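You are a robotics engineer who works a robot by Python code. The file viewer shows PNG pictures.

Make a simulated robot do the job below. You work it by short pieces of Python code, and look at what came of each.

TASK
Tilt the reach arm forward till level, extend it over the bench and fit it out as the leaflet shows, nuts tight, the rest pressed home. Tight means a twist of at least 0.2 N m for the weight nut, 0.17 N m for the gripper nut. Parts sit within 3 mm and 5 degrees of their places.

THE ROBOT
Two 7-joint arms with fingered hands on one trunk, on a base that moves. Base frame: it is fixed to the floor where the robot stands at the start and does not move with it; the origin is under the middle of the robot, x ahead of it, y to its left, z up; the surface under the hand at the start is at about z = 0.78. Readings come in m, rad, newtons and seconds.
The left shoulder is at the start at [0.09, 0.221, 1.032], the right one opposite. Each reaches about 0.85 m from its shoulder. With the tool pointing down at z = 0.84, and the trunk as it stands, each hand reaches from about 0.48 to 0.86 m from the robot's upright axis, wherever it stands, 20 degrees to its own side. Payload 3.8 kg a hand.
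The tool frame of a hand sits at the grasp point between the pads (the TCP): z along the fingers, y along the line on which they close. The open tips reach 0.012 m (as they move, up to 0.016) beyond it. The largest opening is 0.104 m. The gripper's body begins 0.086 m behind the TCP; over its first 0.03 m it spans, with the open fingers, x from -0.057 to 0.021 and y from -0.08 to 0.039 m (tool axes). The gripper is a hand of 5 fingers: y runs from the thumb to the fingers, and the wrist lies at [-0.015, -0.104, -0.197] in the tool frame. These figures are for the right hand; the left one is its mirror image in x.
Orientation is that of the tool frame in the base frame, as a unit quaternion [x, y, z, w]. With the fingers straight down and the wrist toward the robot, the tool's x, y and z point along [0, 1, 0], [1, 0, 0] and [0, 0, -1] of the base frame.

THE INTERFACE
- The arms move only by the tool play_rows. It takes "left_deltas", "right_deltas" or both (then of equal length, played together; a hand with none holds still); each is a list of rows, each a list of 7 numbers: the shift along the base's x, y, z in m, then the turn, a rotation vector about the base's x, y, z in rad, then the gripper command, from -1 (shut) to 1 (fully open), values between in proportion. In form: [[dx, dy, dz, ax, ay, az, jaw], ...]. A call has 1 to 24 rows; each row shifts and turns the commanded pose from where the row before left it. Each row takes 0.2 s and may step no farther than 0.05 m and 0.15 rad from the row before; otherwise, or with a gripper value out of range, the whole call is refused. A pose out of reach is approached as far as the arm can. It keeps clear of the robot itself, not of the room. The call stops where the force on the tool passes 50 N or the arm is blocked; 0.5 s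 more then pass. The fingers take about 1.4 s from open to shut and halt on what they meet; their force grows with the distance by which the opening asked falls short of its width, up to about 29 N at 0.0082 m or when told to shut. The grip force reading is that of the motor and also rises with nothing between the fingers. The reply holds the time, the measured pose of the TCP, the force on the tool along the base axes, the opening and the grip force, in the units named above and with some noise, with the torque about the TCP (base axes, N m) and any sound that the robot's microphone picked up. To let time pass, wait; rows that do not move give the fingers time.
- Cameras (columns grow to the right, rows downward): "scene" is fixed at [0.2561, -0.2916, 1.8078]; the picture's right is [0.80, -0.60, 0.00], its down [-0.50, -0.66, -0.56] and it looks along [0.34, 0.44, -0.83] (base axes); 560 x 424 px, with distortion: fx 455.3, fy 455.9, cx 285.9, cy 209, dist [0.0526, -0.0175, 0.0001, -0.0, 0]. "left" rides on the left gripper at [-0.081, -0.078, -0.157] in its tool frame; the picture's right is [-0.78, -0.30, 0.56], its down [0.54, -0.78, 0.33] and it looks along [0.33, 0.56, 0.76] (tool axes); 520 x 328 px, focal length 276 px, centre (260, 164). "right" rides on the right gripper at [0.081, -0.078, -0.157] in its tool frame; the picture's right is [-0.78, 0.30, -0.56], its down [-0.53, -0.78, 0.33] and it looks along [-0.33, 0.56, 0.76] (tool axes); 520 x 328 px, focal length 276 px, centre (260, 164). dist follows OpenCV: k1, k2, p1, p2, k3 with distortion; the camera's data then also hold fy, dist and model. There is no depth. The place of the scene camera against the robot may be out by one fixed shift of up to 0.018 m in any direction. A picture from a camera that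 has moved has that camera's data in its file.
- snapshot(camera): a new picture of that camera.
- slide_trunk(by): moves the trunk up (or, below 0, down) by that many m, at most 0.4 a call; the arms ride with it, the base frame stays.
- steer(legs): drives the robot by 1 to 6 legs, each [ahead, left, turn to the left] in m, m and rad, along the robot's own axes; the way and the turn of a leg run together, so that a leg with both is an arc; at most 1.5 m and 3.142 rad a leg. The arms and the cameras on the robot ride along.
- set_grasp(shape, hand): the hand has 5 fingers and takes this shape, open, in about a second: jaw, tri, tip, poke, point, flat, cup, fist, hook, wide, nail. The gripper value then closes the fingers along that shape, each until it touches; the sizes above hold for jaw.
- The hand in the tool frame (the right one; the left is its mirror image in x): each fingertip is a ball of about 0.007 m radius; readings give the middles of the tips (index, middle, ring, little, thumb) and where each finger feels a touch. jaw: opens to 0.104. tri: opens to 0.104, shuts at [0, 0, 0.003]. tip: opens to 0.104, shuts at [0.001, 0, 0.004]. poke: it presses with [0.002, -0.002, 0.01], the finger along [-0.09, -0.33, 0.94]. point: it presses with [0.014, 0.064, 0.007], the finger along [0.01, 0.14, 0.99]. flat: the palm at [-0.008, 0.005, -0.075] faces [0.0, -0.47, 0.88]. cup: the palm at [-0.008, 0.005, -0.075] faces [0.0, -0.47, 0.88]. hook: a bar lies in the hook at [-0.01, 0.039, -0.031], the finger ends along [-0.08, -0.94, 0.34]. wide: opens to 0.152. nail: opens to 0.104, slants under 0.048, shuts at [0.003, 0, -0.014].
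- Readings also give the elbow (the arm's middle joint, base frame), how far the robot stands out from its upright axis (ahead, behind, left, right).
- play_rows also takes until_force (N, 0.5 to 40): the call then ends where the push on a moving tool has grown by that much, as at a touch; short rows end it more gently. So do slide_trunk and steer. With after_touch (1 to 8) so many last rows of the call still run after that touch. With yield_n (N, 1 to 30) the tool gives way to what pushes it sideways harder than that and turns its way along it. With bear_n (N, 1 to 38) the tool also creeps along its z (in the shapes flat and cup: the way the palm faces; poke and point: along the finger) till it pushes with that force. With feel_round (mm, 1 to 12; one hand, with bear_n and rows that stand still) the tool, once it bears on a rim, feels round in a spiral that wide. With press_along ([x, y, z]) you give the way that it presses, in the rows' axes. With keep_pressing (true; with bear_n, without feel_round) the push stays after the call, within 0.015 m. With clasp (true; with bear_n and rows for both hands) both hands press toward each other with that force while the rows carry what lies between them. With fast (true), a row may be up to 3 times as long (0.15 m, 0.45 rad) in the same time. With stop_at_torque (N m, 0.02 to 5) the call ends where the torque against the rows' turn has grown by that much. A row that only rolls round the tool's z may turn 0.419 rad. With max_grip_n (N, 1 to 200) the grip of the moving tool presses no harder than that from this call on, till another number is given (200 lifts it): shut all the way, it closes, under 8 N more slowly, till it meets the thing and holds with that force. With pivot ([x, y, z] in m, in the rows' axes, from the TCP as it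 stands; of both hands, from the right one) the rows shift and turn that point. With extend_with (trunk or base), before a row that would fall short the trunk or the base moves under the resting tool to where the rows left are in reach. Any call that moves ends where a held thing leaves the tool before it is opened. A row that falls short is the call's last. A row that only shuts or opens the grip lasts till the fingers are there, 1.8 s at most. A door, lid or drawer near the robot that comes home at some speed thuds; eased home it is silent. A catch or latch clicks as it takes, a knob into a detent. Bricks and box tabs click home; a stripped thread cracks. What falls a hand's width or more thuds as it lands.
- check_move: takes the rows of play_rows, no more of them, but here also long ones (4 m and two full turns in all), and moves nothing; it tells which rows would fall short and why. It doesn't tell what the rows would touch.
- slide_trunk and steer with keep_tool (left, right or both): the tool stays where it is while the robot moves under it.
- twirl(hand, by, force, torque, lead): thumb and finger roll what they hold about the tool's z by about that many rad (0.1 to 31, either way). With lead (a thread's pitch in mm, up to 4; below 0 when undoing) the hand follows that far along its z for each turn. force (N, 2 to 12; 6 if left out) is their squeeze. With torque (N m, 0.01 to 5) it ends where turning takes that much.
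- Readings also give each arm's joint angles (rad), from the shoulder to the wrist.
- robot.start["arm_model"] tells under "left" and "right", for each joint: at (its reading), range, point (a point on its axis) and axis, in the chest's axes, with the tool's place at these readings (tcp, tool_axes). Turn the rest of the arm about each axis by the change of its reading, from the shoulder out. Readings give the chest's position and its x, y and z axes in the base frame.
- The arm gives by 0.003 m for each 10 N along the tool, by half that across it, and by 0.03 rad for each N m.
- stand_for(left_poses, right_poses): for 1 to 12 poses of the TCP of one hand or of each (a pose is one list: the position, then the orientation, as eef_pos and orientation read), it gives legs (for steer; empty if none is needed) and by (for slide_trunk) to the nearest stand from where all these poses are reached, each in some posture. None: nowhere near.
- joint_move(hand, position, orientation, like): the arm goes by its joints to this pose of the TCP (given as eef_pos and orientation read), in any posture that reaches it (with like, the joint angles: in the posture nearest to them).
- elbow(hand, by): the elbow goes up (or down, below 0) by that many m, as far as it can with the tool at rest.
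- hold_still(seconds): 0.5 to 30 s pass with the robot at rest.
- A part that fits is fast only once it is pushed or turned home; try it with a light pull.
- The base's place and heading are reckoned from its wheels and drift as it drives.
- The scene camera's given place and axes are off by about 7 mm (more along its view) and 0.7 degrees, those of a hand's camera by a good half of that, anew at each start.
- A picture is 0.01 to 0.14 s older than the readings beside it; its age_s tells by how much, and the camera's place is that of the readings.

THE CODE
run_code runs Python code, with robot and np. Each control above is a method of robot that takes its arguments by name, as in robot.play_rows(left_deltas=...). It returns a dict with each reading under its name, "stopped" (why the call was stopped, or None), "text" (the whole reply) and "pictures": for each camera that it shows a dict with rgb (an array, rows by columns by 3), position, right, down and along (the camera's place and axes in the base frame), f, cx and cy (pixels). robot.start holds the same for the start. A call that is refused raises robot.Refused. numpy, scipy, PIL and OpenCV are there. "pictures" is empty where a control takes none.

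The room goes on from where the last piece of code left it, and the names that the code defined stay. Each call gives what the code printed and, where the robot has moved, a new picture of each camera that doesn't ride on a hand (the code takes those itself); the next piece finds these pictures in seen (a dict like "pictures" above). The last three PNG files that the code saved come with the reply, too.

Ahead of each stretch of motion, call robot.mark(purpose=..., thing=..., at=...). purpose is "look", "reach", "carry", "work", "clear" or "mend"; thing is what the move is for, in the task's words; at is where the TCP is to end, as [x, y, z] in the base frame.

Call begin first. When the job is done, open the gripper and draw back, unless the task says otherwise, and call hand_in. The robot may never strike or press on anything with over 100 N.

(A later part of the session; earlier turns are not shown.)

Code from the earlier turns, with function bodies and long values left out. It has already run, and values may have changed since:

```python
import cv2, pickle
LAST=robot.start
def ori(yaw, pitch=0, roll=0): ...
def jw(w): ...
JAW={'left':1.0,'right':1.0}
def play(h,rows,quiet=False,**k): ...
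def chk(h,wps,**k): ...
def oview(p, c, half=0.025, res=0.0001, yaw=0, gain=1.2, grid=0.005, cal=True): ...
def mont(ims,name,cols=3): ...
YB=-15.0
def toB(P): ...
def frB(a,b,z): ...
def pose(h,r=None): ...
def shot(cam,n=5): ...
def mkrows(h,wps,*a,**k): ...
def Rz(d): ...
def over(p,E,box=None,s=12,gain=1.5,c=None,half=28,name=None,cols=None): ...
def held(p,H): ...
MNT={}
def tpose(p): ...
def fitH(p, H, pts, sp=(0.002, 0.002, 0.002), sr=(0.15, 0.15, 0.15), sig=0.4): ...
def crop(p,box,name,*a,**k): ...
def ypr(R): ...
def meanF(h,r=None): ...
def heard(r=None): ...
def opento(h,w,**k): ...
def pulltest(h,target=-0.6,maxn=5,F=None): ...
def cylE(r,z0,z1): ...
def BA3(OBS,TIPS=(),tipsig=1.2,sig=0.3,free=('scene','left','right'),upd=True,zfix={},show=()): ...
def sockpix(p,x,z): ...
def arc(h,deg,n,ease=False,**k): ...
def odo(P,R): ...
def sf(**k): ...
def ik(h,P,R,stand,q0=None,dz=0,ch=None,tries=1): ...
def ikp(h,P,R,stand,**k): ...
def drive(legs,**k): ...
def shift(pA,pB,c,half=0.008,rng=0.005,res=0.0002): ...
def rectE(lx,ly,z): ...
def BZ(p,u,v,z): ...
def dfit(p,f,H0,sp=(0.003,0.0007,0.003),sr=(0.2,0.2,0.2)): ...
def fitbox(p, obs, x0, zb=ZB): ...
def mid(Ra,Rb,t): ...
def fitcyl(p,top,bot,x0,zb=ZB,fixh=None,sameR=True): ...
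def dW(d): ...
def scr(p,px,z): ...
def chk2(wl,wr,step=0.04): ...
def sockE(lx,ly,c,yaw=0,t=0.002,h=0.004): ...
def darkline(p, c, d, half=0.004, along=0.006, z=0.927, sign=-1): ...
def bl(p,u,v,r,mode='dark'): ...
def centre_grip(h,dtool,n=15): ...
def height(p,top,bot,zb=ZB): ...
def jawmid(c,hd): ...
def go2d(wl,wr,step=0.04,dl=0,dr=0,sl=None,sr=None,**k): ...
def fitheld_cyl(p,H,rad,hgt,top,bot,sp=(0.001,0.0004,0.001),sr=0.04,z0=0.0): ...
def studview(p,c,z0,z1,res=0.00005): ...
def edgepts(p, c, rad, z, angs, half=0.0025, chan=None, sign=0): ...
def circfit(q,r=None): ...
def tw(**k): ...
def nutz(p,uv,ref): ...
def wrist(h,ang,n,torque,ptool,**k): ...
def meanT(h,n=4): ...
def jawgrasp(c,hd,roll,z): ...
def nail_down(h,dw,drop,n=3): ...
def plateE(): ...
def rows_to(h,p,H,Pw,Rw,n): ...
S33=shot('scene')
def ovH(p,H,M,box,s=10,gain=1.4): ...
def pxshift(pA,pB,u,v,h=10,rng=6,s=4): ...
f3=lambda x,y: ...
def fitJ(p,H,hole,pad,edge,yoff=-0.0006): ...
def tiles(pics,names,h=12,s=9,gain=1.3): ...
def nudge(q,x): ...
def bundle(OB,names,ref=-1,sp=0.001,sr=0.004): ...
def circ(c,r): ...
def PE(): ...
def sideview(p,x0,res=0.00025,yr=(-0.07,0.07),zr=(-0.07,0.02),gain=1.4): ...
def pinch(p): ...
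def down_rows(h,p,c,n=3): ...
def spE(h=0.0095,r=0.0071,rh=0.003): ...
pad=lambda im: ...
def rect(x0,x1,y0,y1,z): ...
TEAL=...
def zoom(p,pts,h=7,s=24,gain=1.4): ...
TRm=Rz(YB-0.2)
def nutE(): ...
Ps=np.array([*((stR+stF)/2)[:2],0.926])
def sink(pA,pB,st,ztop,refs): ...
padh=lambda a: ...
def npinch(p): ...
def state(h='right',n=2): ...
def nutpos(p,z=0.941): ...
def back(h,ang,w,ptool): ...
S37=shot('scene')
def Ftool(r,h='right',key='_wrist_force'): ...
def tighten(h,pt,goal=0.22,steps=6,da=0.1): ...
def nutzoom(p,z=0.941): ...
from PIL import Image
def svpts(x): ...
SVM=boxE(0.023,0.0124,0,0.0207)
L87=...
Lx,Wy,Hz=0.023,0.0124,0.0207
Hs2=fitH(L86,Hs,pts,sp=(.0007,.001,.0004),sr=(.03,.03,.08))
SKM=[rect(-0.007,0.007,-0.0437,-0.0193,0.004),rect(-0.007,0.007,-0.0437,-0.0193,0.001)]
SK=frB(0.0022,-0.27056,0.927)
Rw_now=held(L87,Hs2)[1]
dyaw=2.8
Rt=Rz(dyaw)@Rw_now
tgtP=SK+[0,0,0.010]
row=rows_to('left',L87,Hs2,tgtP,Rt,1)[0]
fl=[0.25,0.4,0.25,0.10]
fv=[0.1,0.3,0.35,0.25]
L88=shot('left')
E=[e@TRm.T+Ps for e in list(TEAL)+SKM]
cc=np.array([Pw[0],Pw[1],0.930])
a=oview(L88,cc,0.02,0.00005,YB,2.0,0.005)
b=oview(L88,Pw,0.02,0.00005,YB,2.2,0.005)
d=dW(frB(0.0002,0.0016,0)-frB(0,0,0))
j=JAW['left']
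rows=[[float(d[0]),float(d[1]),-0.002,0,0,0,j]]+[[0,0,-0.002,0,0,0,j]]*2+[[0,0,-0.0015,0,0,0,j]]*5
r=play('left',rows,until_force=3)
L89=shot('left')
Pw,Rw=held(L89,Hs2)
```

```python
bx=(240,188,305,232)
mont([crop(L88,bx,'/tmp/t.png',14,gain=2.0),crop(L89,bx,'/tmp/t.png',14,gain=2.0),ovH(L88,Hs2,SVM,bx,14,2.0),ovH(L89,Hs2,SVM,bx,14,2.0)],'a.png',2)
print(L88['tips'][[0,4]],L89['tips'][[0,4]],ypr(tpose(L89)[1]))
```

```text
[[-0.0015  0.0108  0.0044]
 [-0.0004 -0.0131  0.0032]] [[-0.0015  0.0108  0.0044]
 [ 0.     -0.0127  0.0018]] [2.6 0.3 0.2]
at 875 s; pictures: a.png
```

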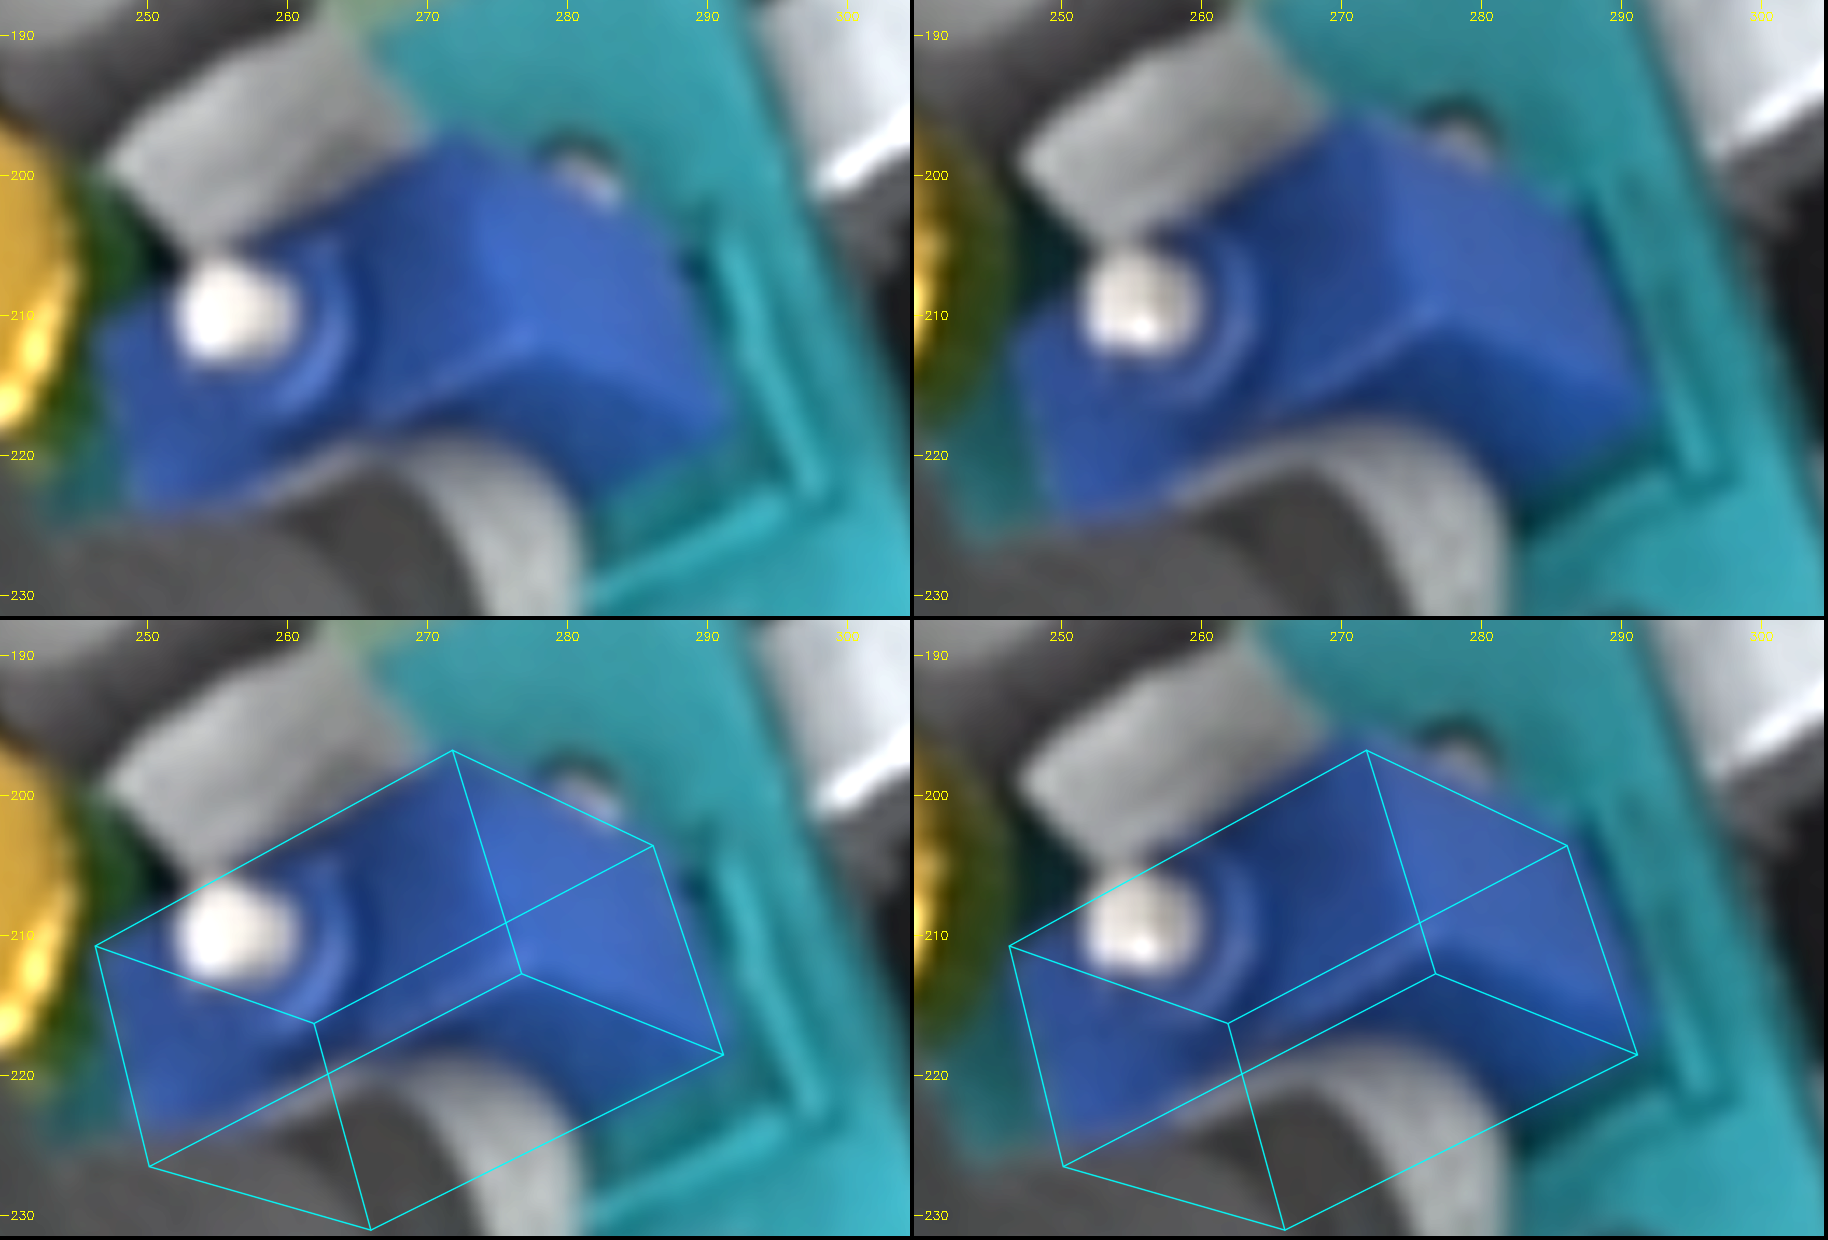

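```python
pts=[([-Lx/2,-Wy/2,Hz],271.4,195.2),([-Lx/2,Wy/2,Hz],276.6,210.9),([Lx/2,-Wy/2,Hz],246.2,211.6),([-Lx/2,-Wy/2,0],286.7,202.3),([-Lx/2,Wy/2,0],292.0,217.0)]
Hs3=fitH(L89,Hs2,pts,sp=(.001,.001,.0005),sr=(.06,.08,.1))
Pw,Rw=held(L89,Hs3);print(toB(Pw),np.round(np.degrees(np.arctan2(Rw[1,0],Rw[0,0]))-YB,2),'up',np.round(Rz(-YB)@Rw[:,2],3))
for m in ([-Lx/2,-Wy/2,0],[-Lx/2,Wy/2,0],[Lx/2,-Wy/2,0],[Lx/2,Wy/2,0]): print(np.round(toB(Pw+Rw@m),4))
sk89=np.array([0.00165-0.0002,-0.2697-0.00085]);print('socket',sk89)
Image.fromarray(ovH(L89,Hs3,SVM,bx,14,2.0)).save('a.png')
```

```text
dH mm [-0.9  0.   0.1] deg [1.1 1.6 3.3] res [-0.3  0.3  0.1 -0.1  0.5 -0.3 -0.4  0.2 -0.  -0.1]
[ 0.00221779 -0.27108822  0.93067212] 92.38 up [0.026 0.034 0.999]
[ 0.0089 -0.2823  0.9309]
[-0.0035 -0.2828  0.9312]
[ 0.0079 -0.2594  0.9301]
[-0.0045 -0.2599  0.9305]
socket [ 0.00145 -0.27055]
at 875 s; pictures: a.png
```

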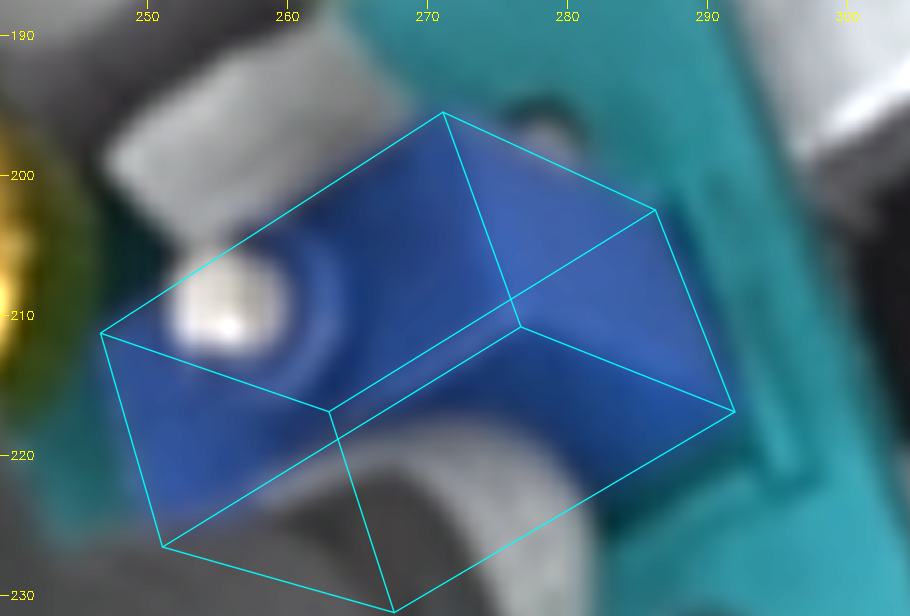

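```python
d=dW(frB(-0.0008,0.0005,0)-frB(0,0,0));j=JAW['left']
robot.mark(purpose="carry",thing="blue servo",at=[float(v) for v in np.array(LAST['left_eef_pos'])+d+[0,0,-0.004]])
rows=[[float(d[0]),float(d[1]),0.0012,0,0,float(np.radians(-3.0)),j],[0,0,0,0,0,0,j]]
r=play('left',rows)
r=play('left',[[0,0,-0.0012,0,0,0,j]]*7,until_force=5)
L90=shot('left')
Pw,Rw=held(L90,Hs3);print(toB(Pw),heard(r))
for c in [frB(0.018,-0.322,0.922),frB(-0.013,-0.322,0.922)]: shift(L89,L90,c,0.009)
print(pxshift(L89,L90,256,209,6,3))
mont([crop(L90,bx,'/tmp/t.png',14,gain=2.0),ovH(L90,Hs3,SVM,bx,14,2.0),oview(L90,np.array([Pw[0],Pw[1],0.930]),0.02,0.00005,YB,2.0,0.005)],'a.png',2)
```

```text
left p [0.6921 0.0328 0.9491] F [-0.3, 0.2, -0.8] T [-0.04, 0.02, 0.01] w 0.0094 gf 8.1 q [2.065, -0.333, -1.48, 0.684, 1.129, -1.398, 1.04]
stopped: None | time_s: 875.3 | left_touch: [[-0.0009, 0.0057, 0.004], -, -, -, [-0.0003, -0.007, 0.0035]] | left joints allow a turn about the tool's z of: [1.222, 0.0]
left p [0.6926 0.0314 0.9457] F [-0.4, 0.2, 2.7] T [0.0, -0.02, 0.01] w 0.0087 gf 8.0 q [2.056, -0.332, -1.482, 0.686, 1.122, -1.395, 1.044]
stopped: stopped in row 7 (left hand): the force on the tool changed by as much as was asked; the commanded pose now lies on the row's line, as far along as the tool got | time_s: 877.4 | left_touch: [[-0.0019, 0.0059, 0.0042], -, -, -, [-0.0009, -0.0074, 0.0035]] | left joints allow a turn about the tool's z of: [1.222, 0.0] | heard: snap | stopped in row 7 (left hand): the force on the tool changed by as much as was asked; the commanded pose now lies on the row's line, as far along as the tool got
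[ 0.00179605 -0.27219502  0.92915215] ['heard: snap']
  shift [ 1.3  -0.83] q 1.00
  shift [ 0.99 -0.84] q 1.00
(np.float64(0.5), np.float64(0.0), 0.95)
at 877 s; pictures: scene, a.png
```

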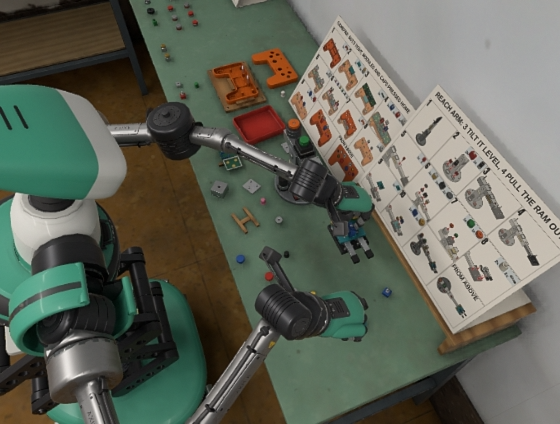

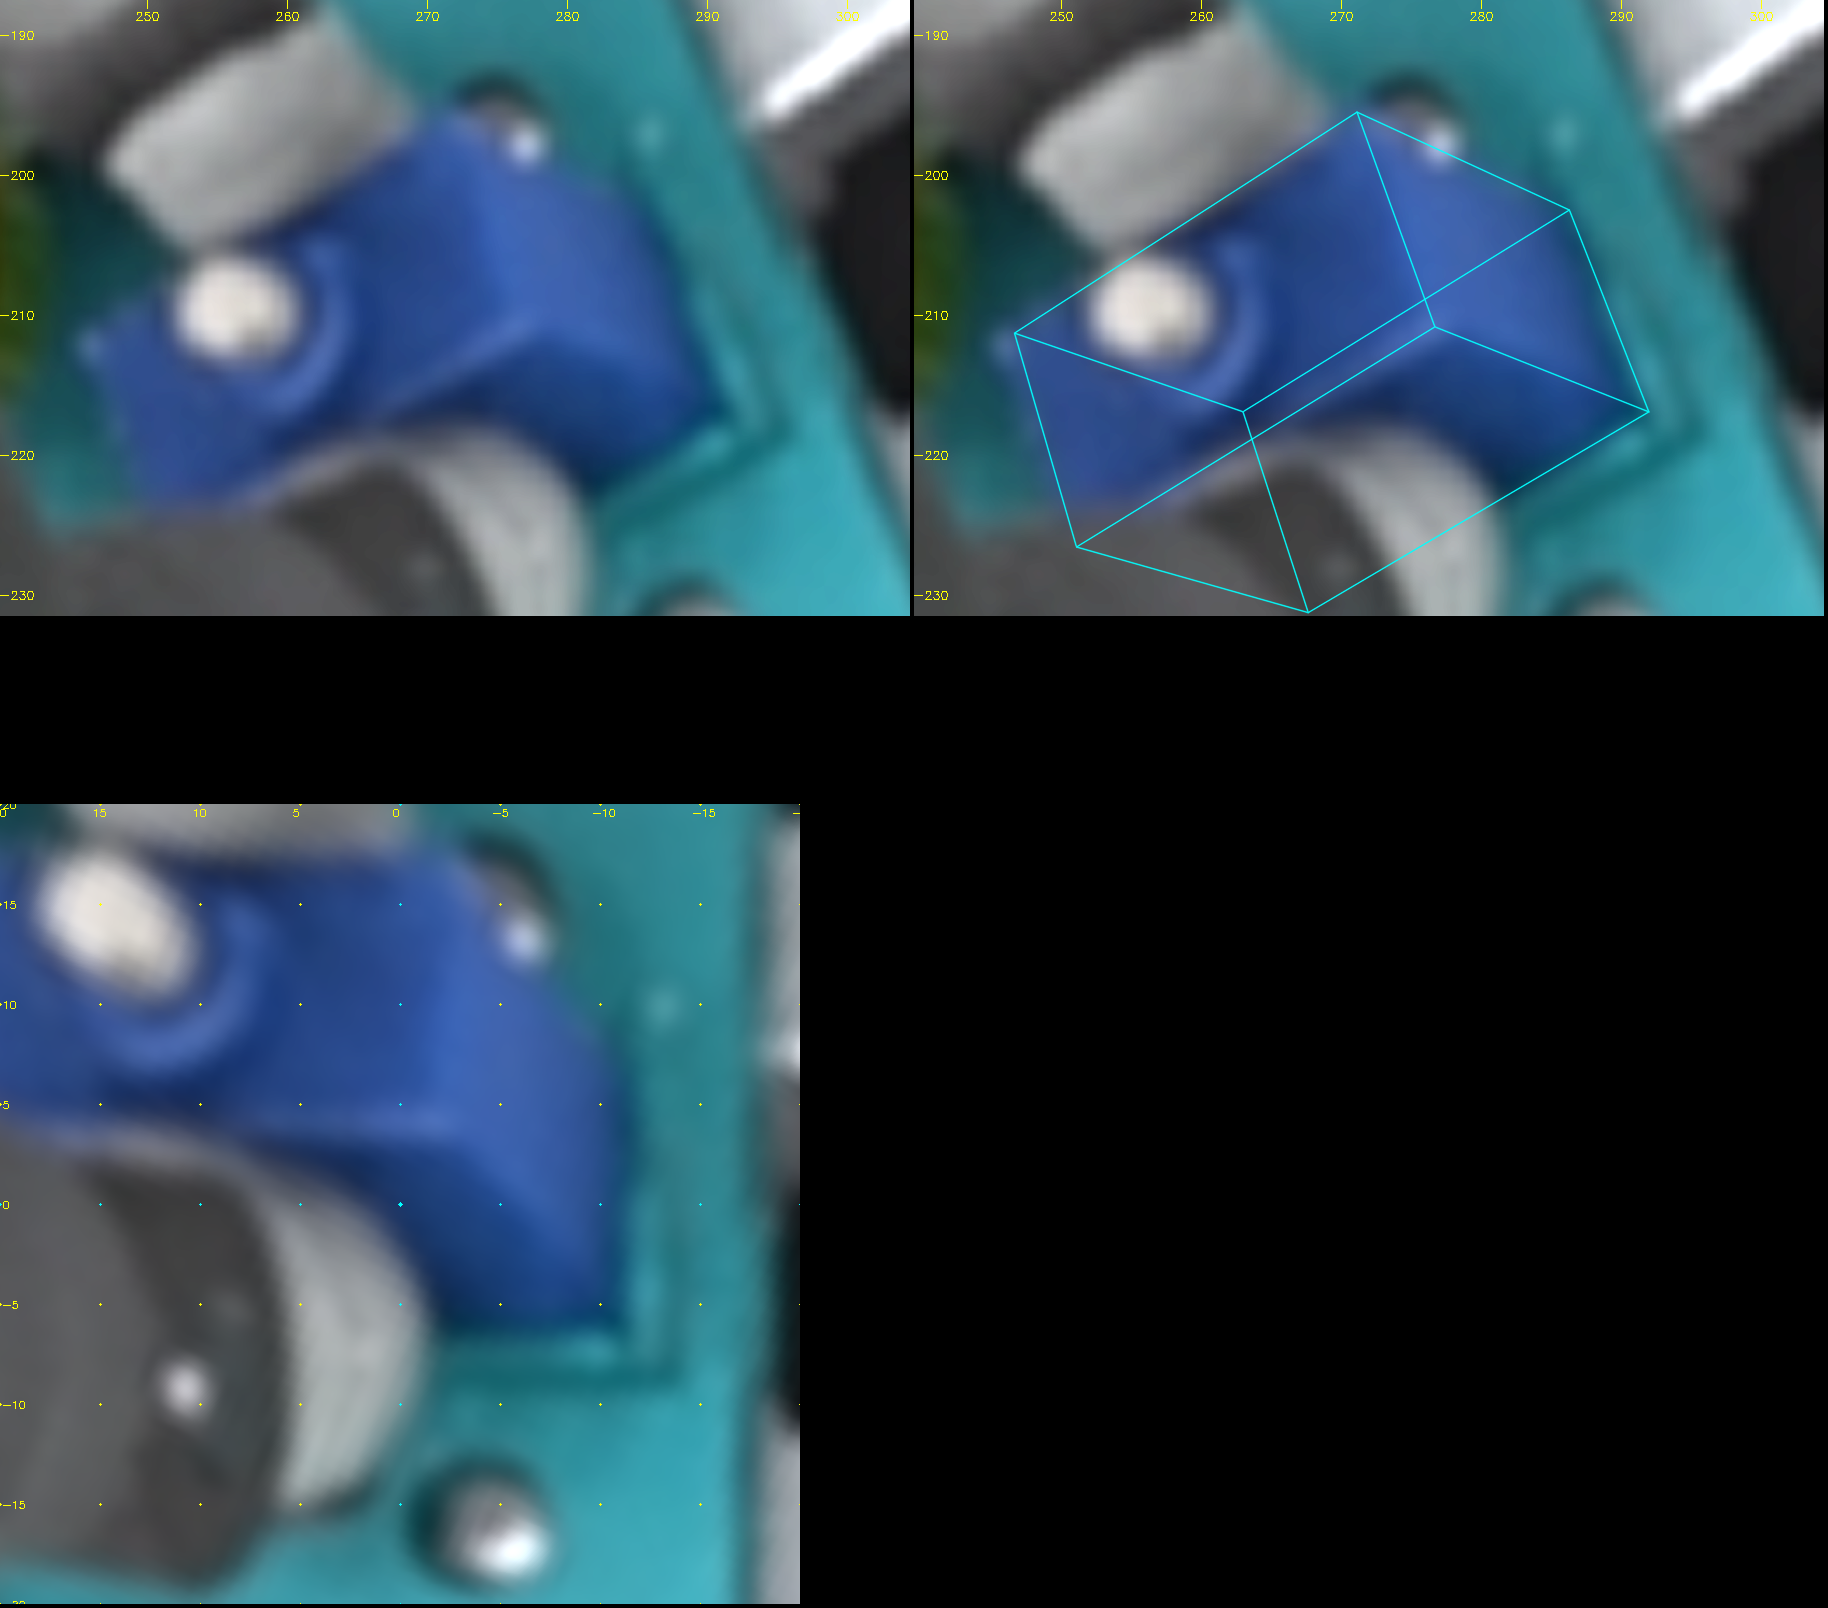

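```python
robot.mark(purpose="work",thing="blue servo (light pull to check it is home)",at=[float(v) for v in np.array(LAST['left_eef_pos'])+[0,0,0.002]])
pulltest('left',-0.6,5)
L91=shot('left')
print(pxshift(L90,L91,256,209,6,3),pxshift(L90,L91,289,233,6,4),pxshift(L90,L91,310,195,8,4))
mont([crop(L90,bx,'/tmp/t.png',14,gain=2.0),crop(L91,bx,'/tmp/t.png',14,gain=2.0)],'a.png',2)
```

```text
0.0013 [0.6943, 0.0338, 0.9461] [-0.15  0.17  0.28] [-0.3, 0.7, -0.8] 8.0 []
0.0017 [0.6944, 0.0338, 0.9462] [-0.19  0.3  -0.04] [-1.1, 1.3, 0.5] 8.0 []
0.0021 [0.6944, 0.0346, 0.9459] [-0.95  0.54 -1.28] [-0.1, 1.1, -2.2] 7.5 []
(np.float64(0.25), np.float64(0.5), 0.97) (np.float64(0.5), np.float64(0.75), 0.99) (np.float64(0.25), np.float64(0.75), 0.99)
at 879 s; pictures: scene, a.png
```

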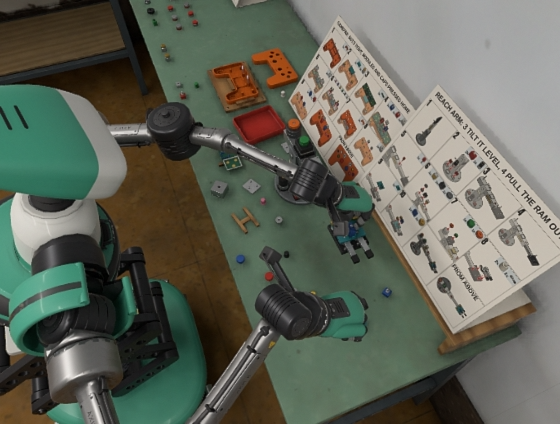

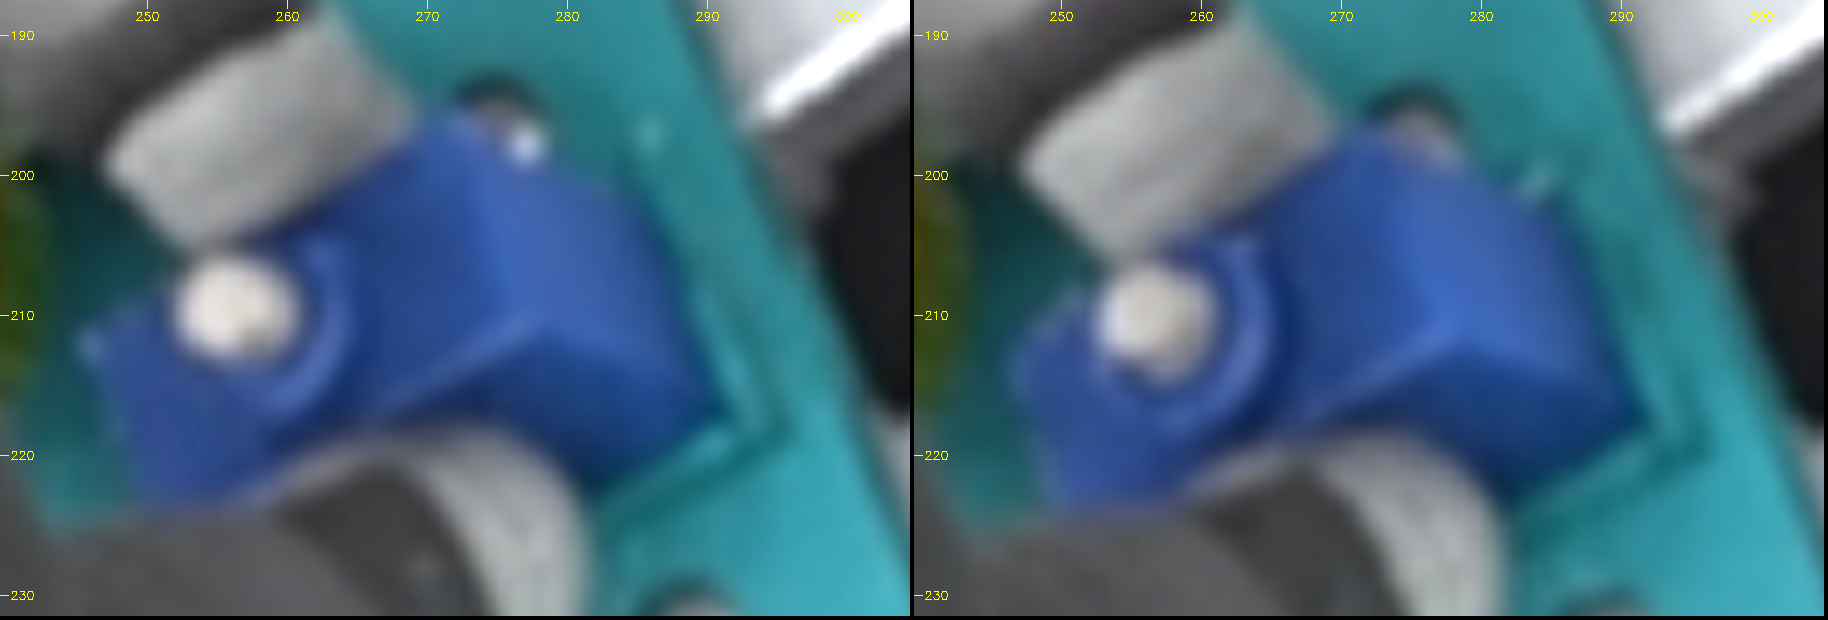

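```python
tgt=frB(-0.15,-0.02,1.03)
robot.mark(purpose="clear",thing="blue servo",at=[float(v) for v in tgt])
r=play('left',[[0,0,-0.0004,0,0,0,jw(0.014)],[0,0,0,0,0,0,jw(0.028)]])
print(r.get('left_touch'),meanF('left'),heard(r))
L92=shot('left')
Image.fromarray(crop(L92,(225,170,325,260),'/tmp/t.png',9,gain=1.8)).save('a.png')
wps=[(frB(0.002,-0.265,0.99),ori(YB)),(frB(-0.06,-0.17,1.03),ori(YB-10)),(tgt,ori(YB-30))]
chk('left',wps);
```

```text
left p [0.6932 0.0324 0.947 ] F [0.3, 0.1, 0.6] T [0.0, -0.03, 0.02] w 0.0281 gf 0.0 q [2.056, -0.33, -1.48, 0.689, 1.122, -1.396, 1.042]
stopped: None | time_s: 881.1 | left joints allow a turn about the tool's z of: [1.222, 0.0]
None [0.3 0.1 0.6] []
left 10 rows: every row is in reach
left fingertips at the last pose, as now bent (base frame): [[0.627, 0.3, 1.026], [0.615, 0.323, 1.08], [0.625, 0.337, 1.087], [0.634, 0.346, 1.093], [0.596, 0.33, 1.027]]
at 881 s; pictures: scene, a.png
```

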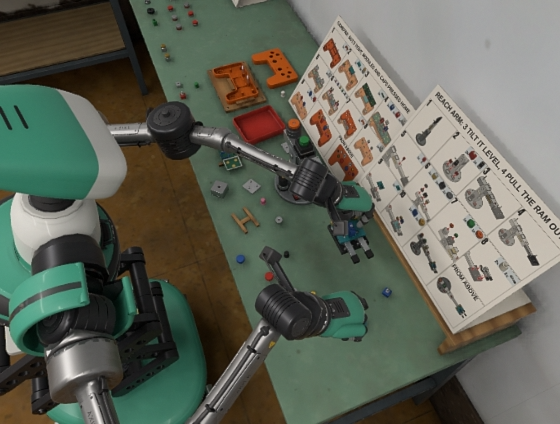

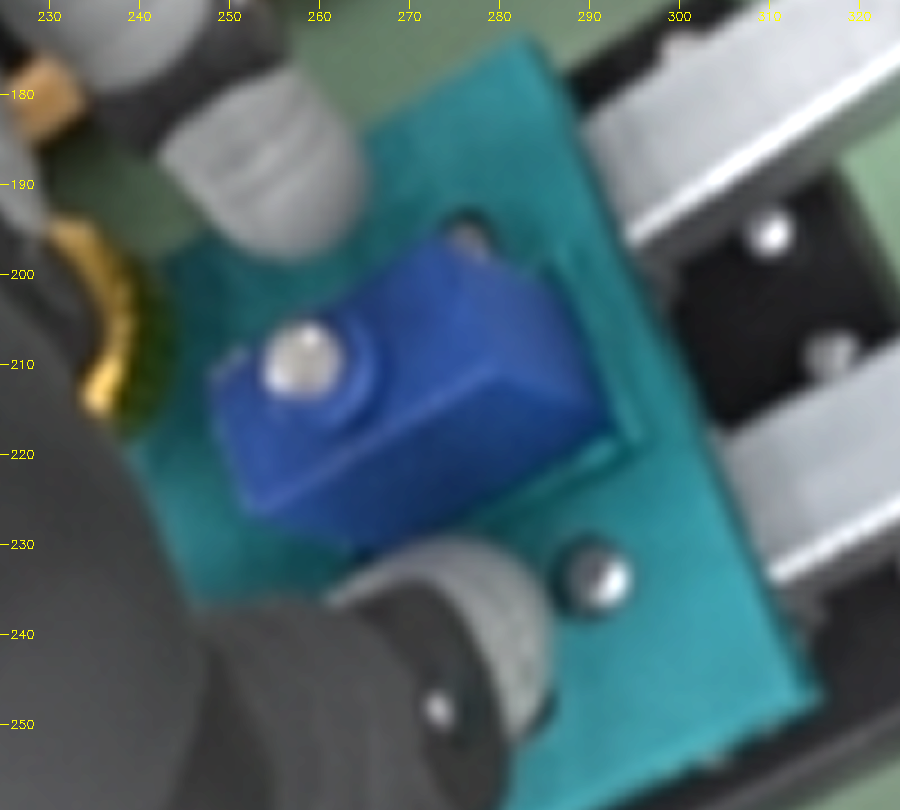

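```python
mt,mR=MNT['left']
def simproj(P,R,Q):
    cpos=P+R@np.array([-0.081,-0.078,-0.157]);rt=R@np.array([-0.78,-0.30,0.56]);dn=R@np.array([0.54,-0.78,0.33]);al=R@np.array([0.33,0.56,0.76])
    d=Q-cpos;return np.round(np.c_[260+276*(d@rt)/(d@al),164+276*(d@dn)/(d@al)])
Q=np.array([frB(0,0.06,0.96),frB(0,-0.007,0.96),frB(0,-0.123,0.94),frB(0,-0.27,0.95),frB(0,-0.35,0.92),frB(-0.04,0.0,0.80)])
for P,ps in (((-0.16,0.10,1.02),-50),((-0.16,0.06,1.03),-40),((-0.16,0.10,1.05),-35),((-0.14,0.12,1.05),-45)):
    print(P,ps,simproj(frB(*P),ori(YB+ps),Q).tolist())
```

```text
(-0.16, 0.1, 1.02) -50 [[195.0, 166.0], [212.0, 117.0], [246.0, 50.0], [270.0, -36.0], [292.0, -58.0], [295.0, 165.0]]
(-0.16, 0.06, 1.03) -40 [[199.0, 178.0], [221.0, 130.0], [266.0, 60.0], [305.0, -36.0], [334.0, -62.0], [301.0, 180.0]]
(-0.16, 0.1, 1.05) -35 [[229.0, 146.0], [253.0, 101.0], [300.0, 36.0], [345.0, -59.0], [375.0, -86.0], [323.0, 157.0]]
(-0.14, 0.12, 1.05) -45 [[233.0, 152.0], [251.0, 105.0], [287.0, 40.0], [315.0, -48.0], [337.0, -70.0], [323.0, 157.0]]
at 881 s; pictures: none, as the robot has not moved
```

```python
tgt=frB(-0.17,0.09,1.05)
robot.mark(purpose="clear",thing="blue servo",at=[float(v) for v in tgt])
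p0,R0=pose('left')
wps=[(p0+[0,0,0.055],None,jw(0.030)),(frB(-0.07,-0.16,1.04),ori(YB-10),jw(0.05)),(tgt,ori(YB-35),jw(0.08))]
rows=mkrows('left',wps);print(np.round(np.array(rows)[:4],4))
c=robot.check_move(left_deltas=rows);print(c['text'])
if 'every row' in c['text']:
    r=play('left',rows,max_grip_n=200)
    L93=shot('left');R166=shot('right');S40=shot('scene')
    for p,n in ((L93,'a.png'),(R166,'b.png'),(S40,'c.png')):
        Image.fromarray(cv2.resize(np.clip(p['rgbf']*1.2,0,255).astype(np.uint8),None,fx=2.5,fy=2.5,interpolation=cv2.INTER_CUBIC)).save(n)
```

```text
[[-3.000e-04  1.000e-03  2.460e-02  0.000e+00  0.000e+00  0.000e+00
  -4.468e-01]
 [-3.600e-03  1.080e-02  2.550e-02  0.000e+00 -1.000e-04 -5.600e-03
  -4.104e-01]
 [-9.200e-03  2.720e-02  1.680e-02  1.000e-04 -1.300e-03 -4.820e-02
  -3.019e-01]
 [-1.180e-02  3.490e-02  1.070e-02  1.000e-04 -1.300e-03 -4.820e-02
  -1.935e-01]]
every row is in reach
left fingertips at the last pose, as now bent (base frame): [[0.636, 0.41, 1.046], [0.626, 0.435, 1.1], [0.637, 0.448, 1.107], [0.646, 0.455, 1.113], [0.608, 0.443, 1.047]]
left p [0.6181 0.423  1.0499] F [-0.4, -0.2, -0.2] T [0.01, -0.02, 0.02] w 0.0816 gf 0.1 q [2.087, 1.154, -1.14, 2.061, 1.737, -1.477, 0.379]
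stopped: None | time_s: 884.4 | left joints allow a turn about the tool's z of: [2.269, -2.967]
at 884 s; pictures: scene, a.png, b.png, c.png
```

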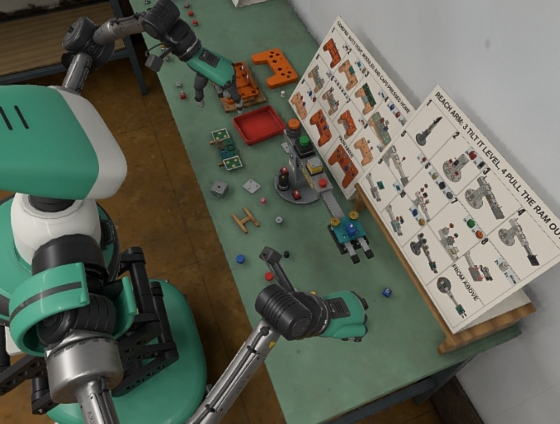

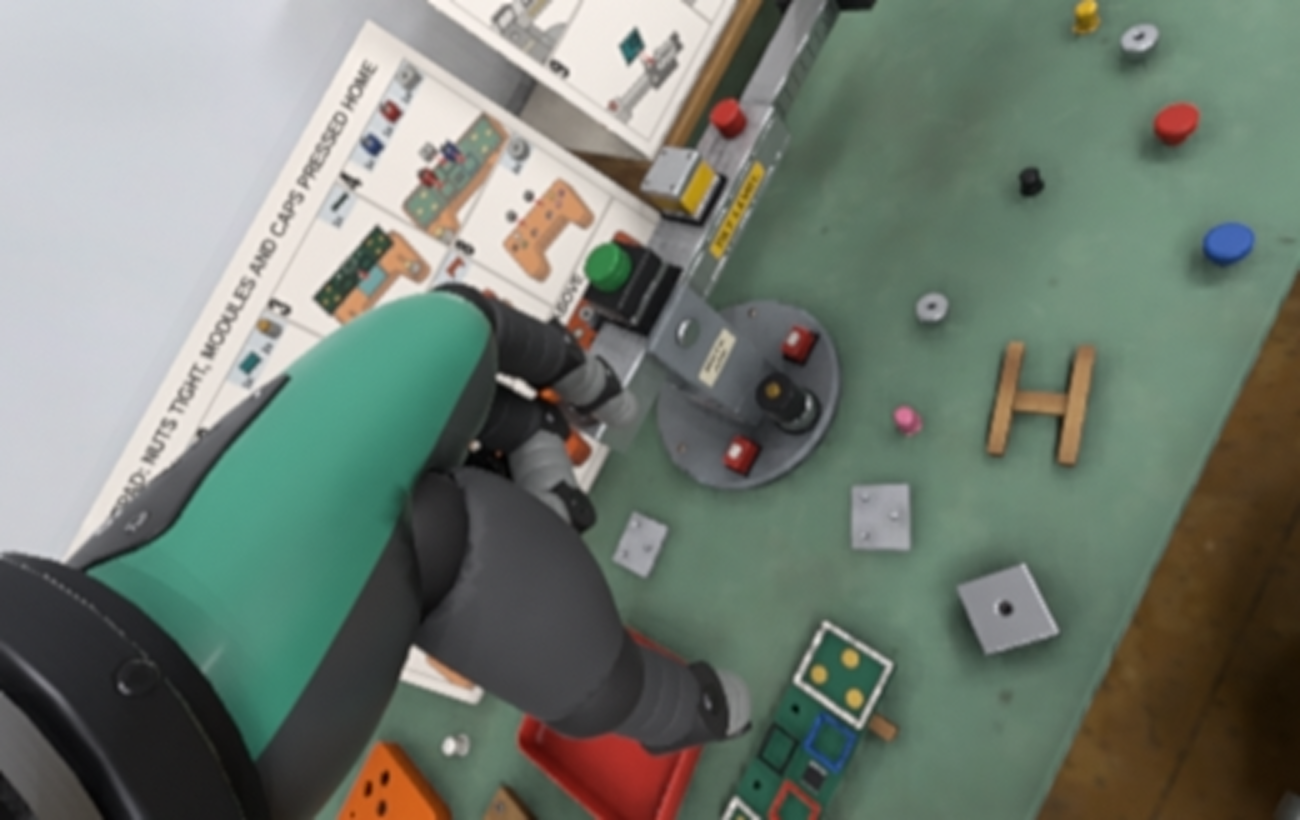

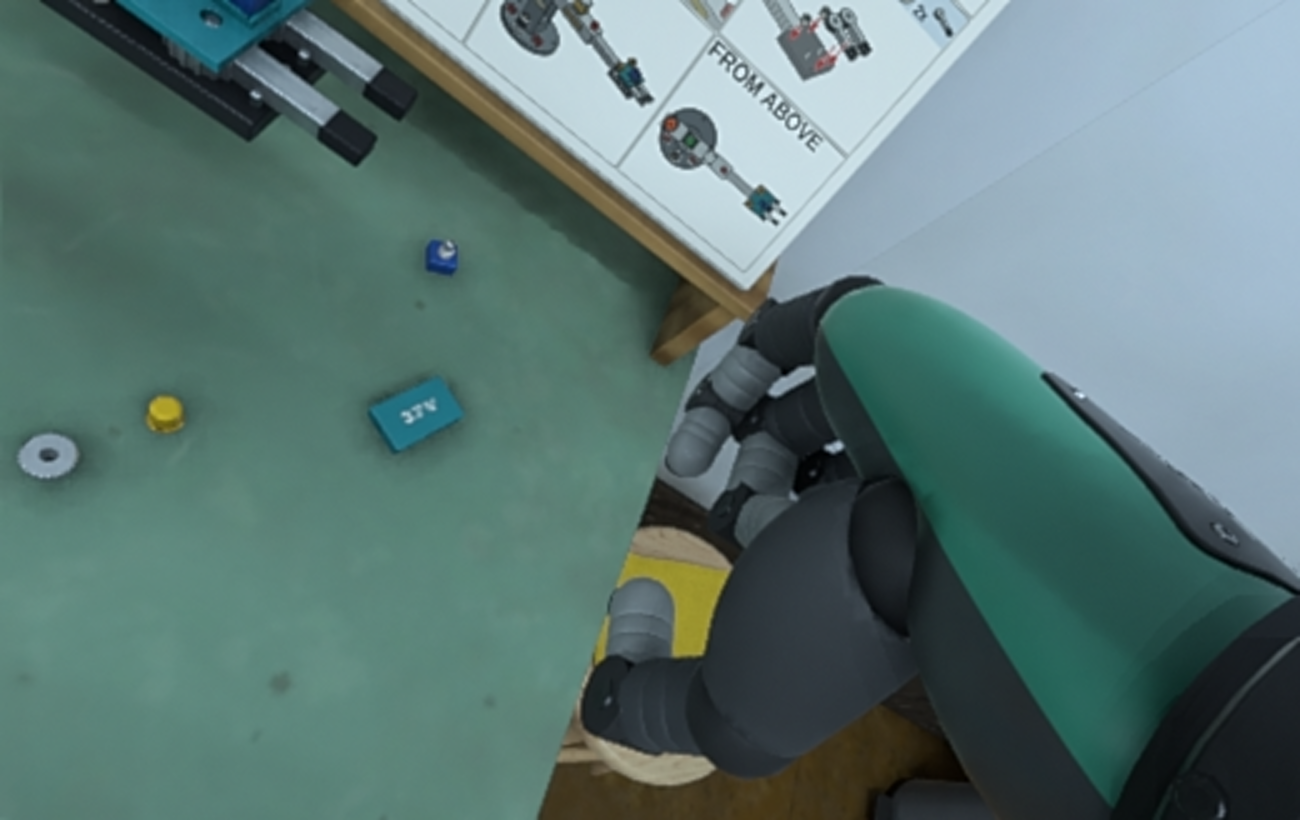

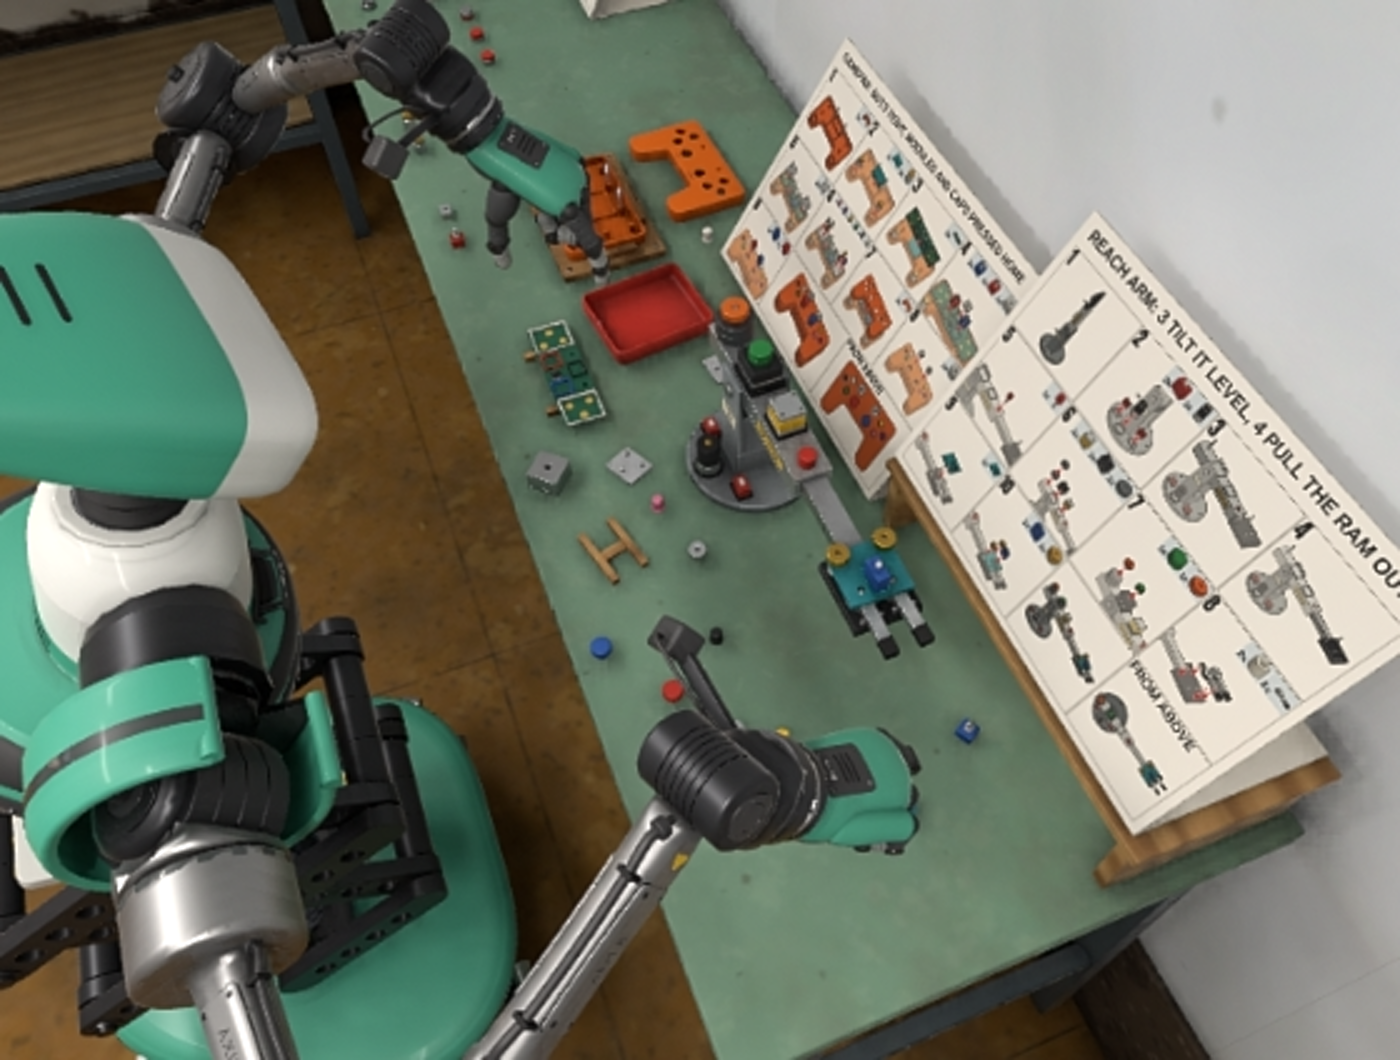

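```python
print('ram/level vs S33',pxshift(S33,S40,345,248,7,4),'vs S37',pxshift(S37,S40,345,248,7,4),'base',pxshift(S33,S40,292,195,8,4),'pin',pxshift(S33,S40,322,183,6,4),'orange nut',pxshift(S33,S40,294,125,7,4))
s0=robot.start['pictures']['scene']['rgb']
up=lambda im,s=3:cv2.resize(np.clip(im.astype(float)*1.2,0,255).astype(np.uint8),None,fx=s,fy=s,interpolation=cv2.INTER_CUBIC)
mont([up(s0[0:380,130:420]),up(S40['rgbf'][0:380,130:420])],'a.png',2)
mont([crop(S40,(265,110,385,275),'/tmp/t.png',6,gain=1.5),crop(R166,(185,0,335,105),'/tmp/t.png',6,gain=1.3)],'b.png',2)
mont([crop(L93,(220,25,345,205),'/tmp/t.png',6,gain=1.4),crop(R166,(30,0,180,75),'/tmp/t.png',6,gain=1.6)],'c.png',2)
```

```text
ram/level vs S33 (np.float64(-4.0), np.float64(2.0), 0.33) vs S37 (np.float64(0.0), np.float64(0.0), 0.98) base (np.float64(0.0), np.float64(0.0), 0.98) pin (np.float64(0.0), np.float64(-0.25), 0.97) orange nut (np.float64(0.0), np.float64(0.0), 0.98)
at 884 s; pictures: a.png, b.png, c.png
```

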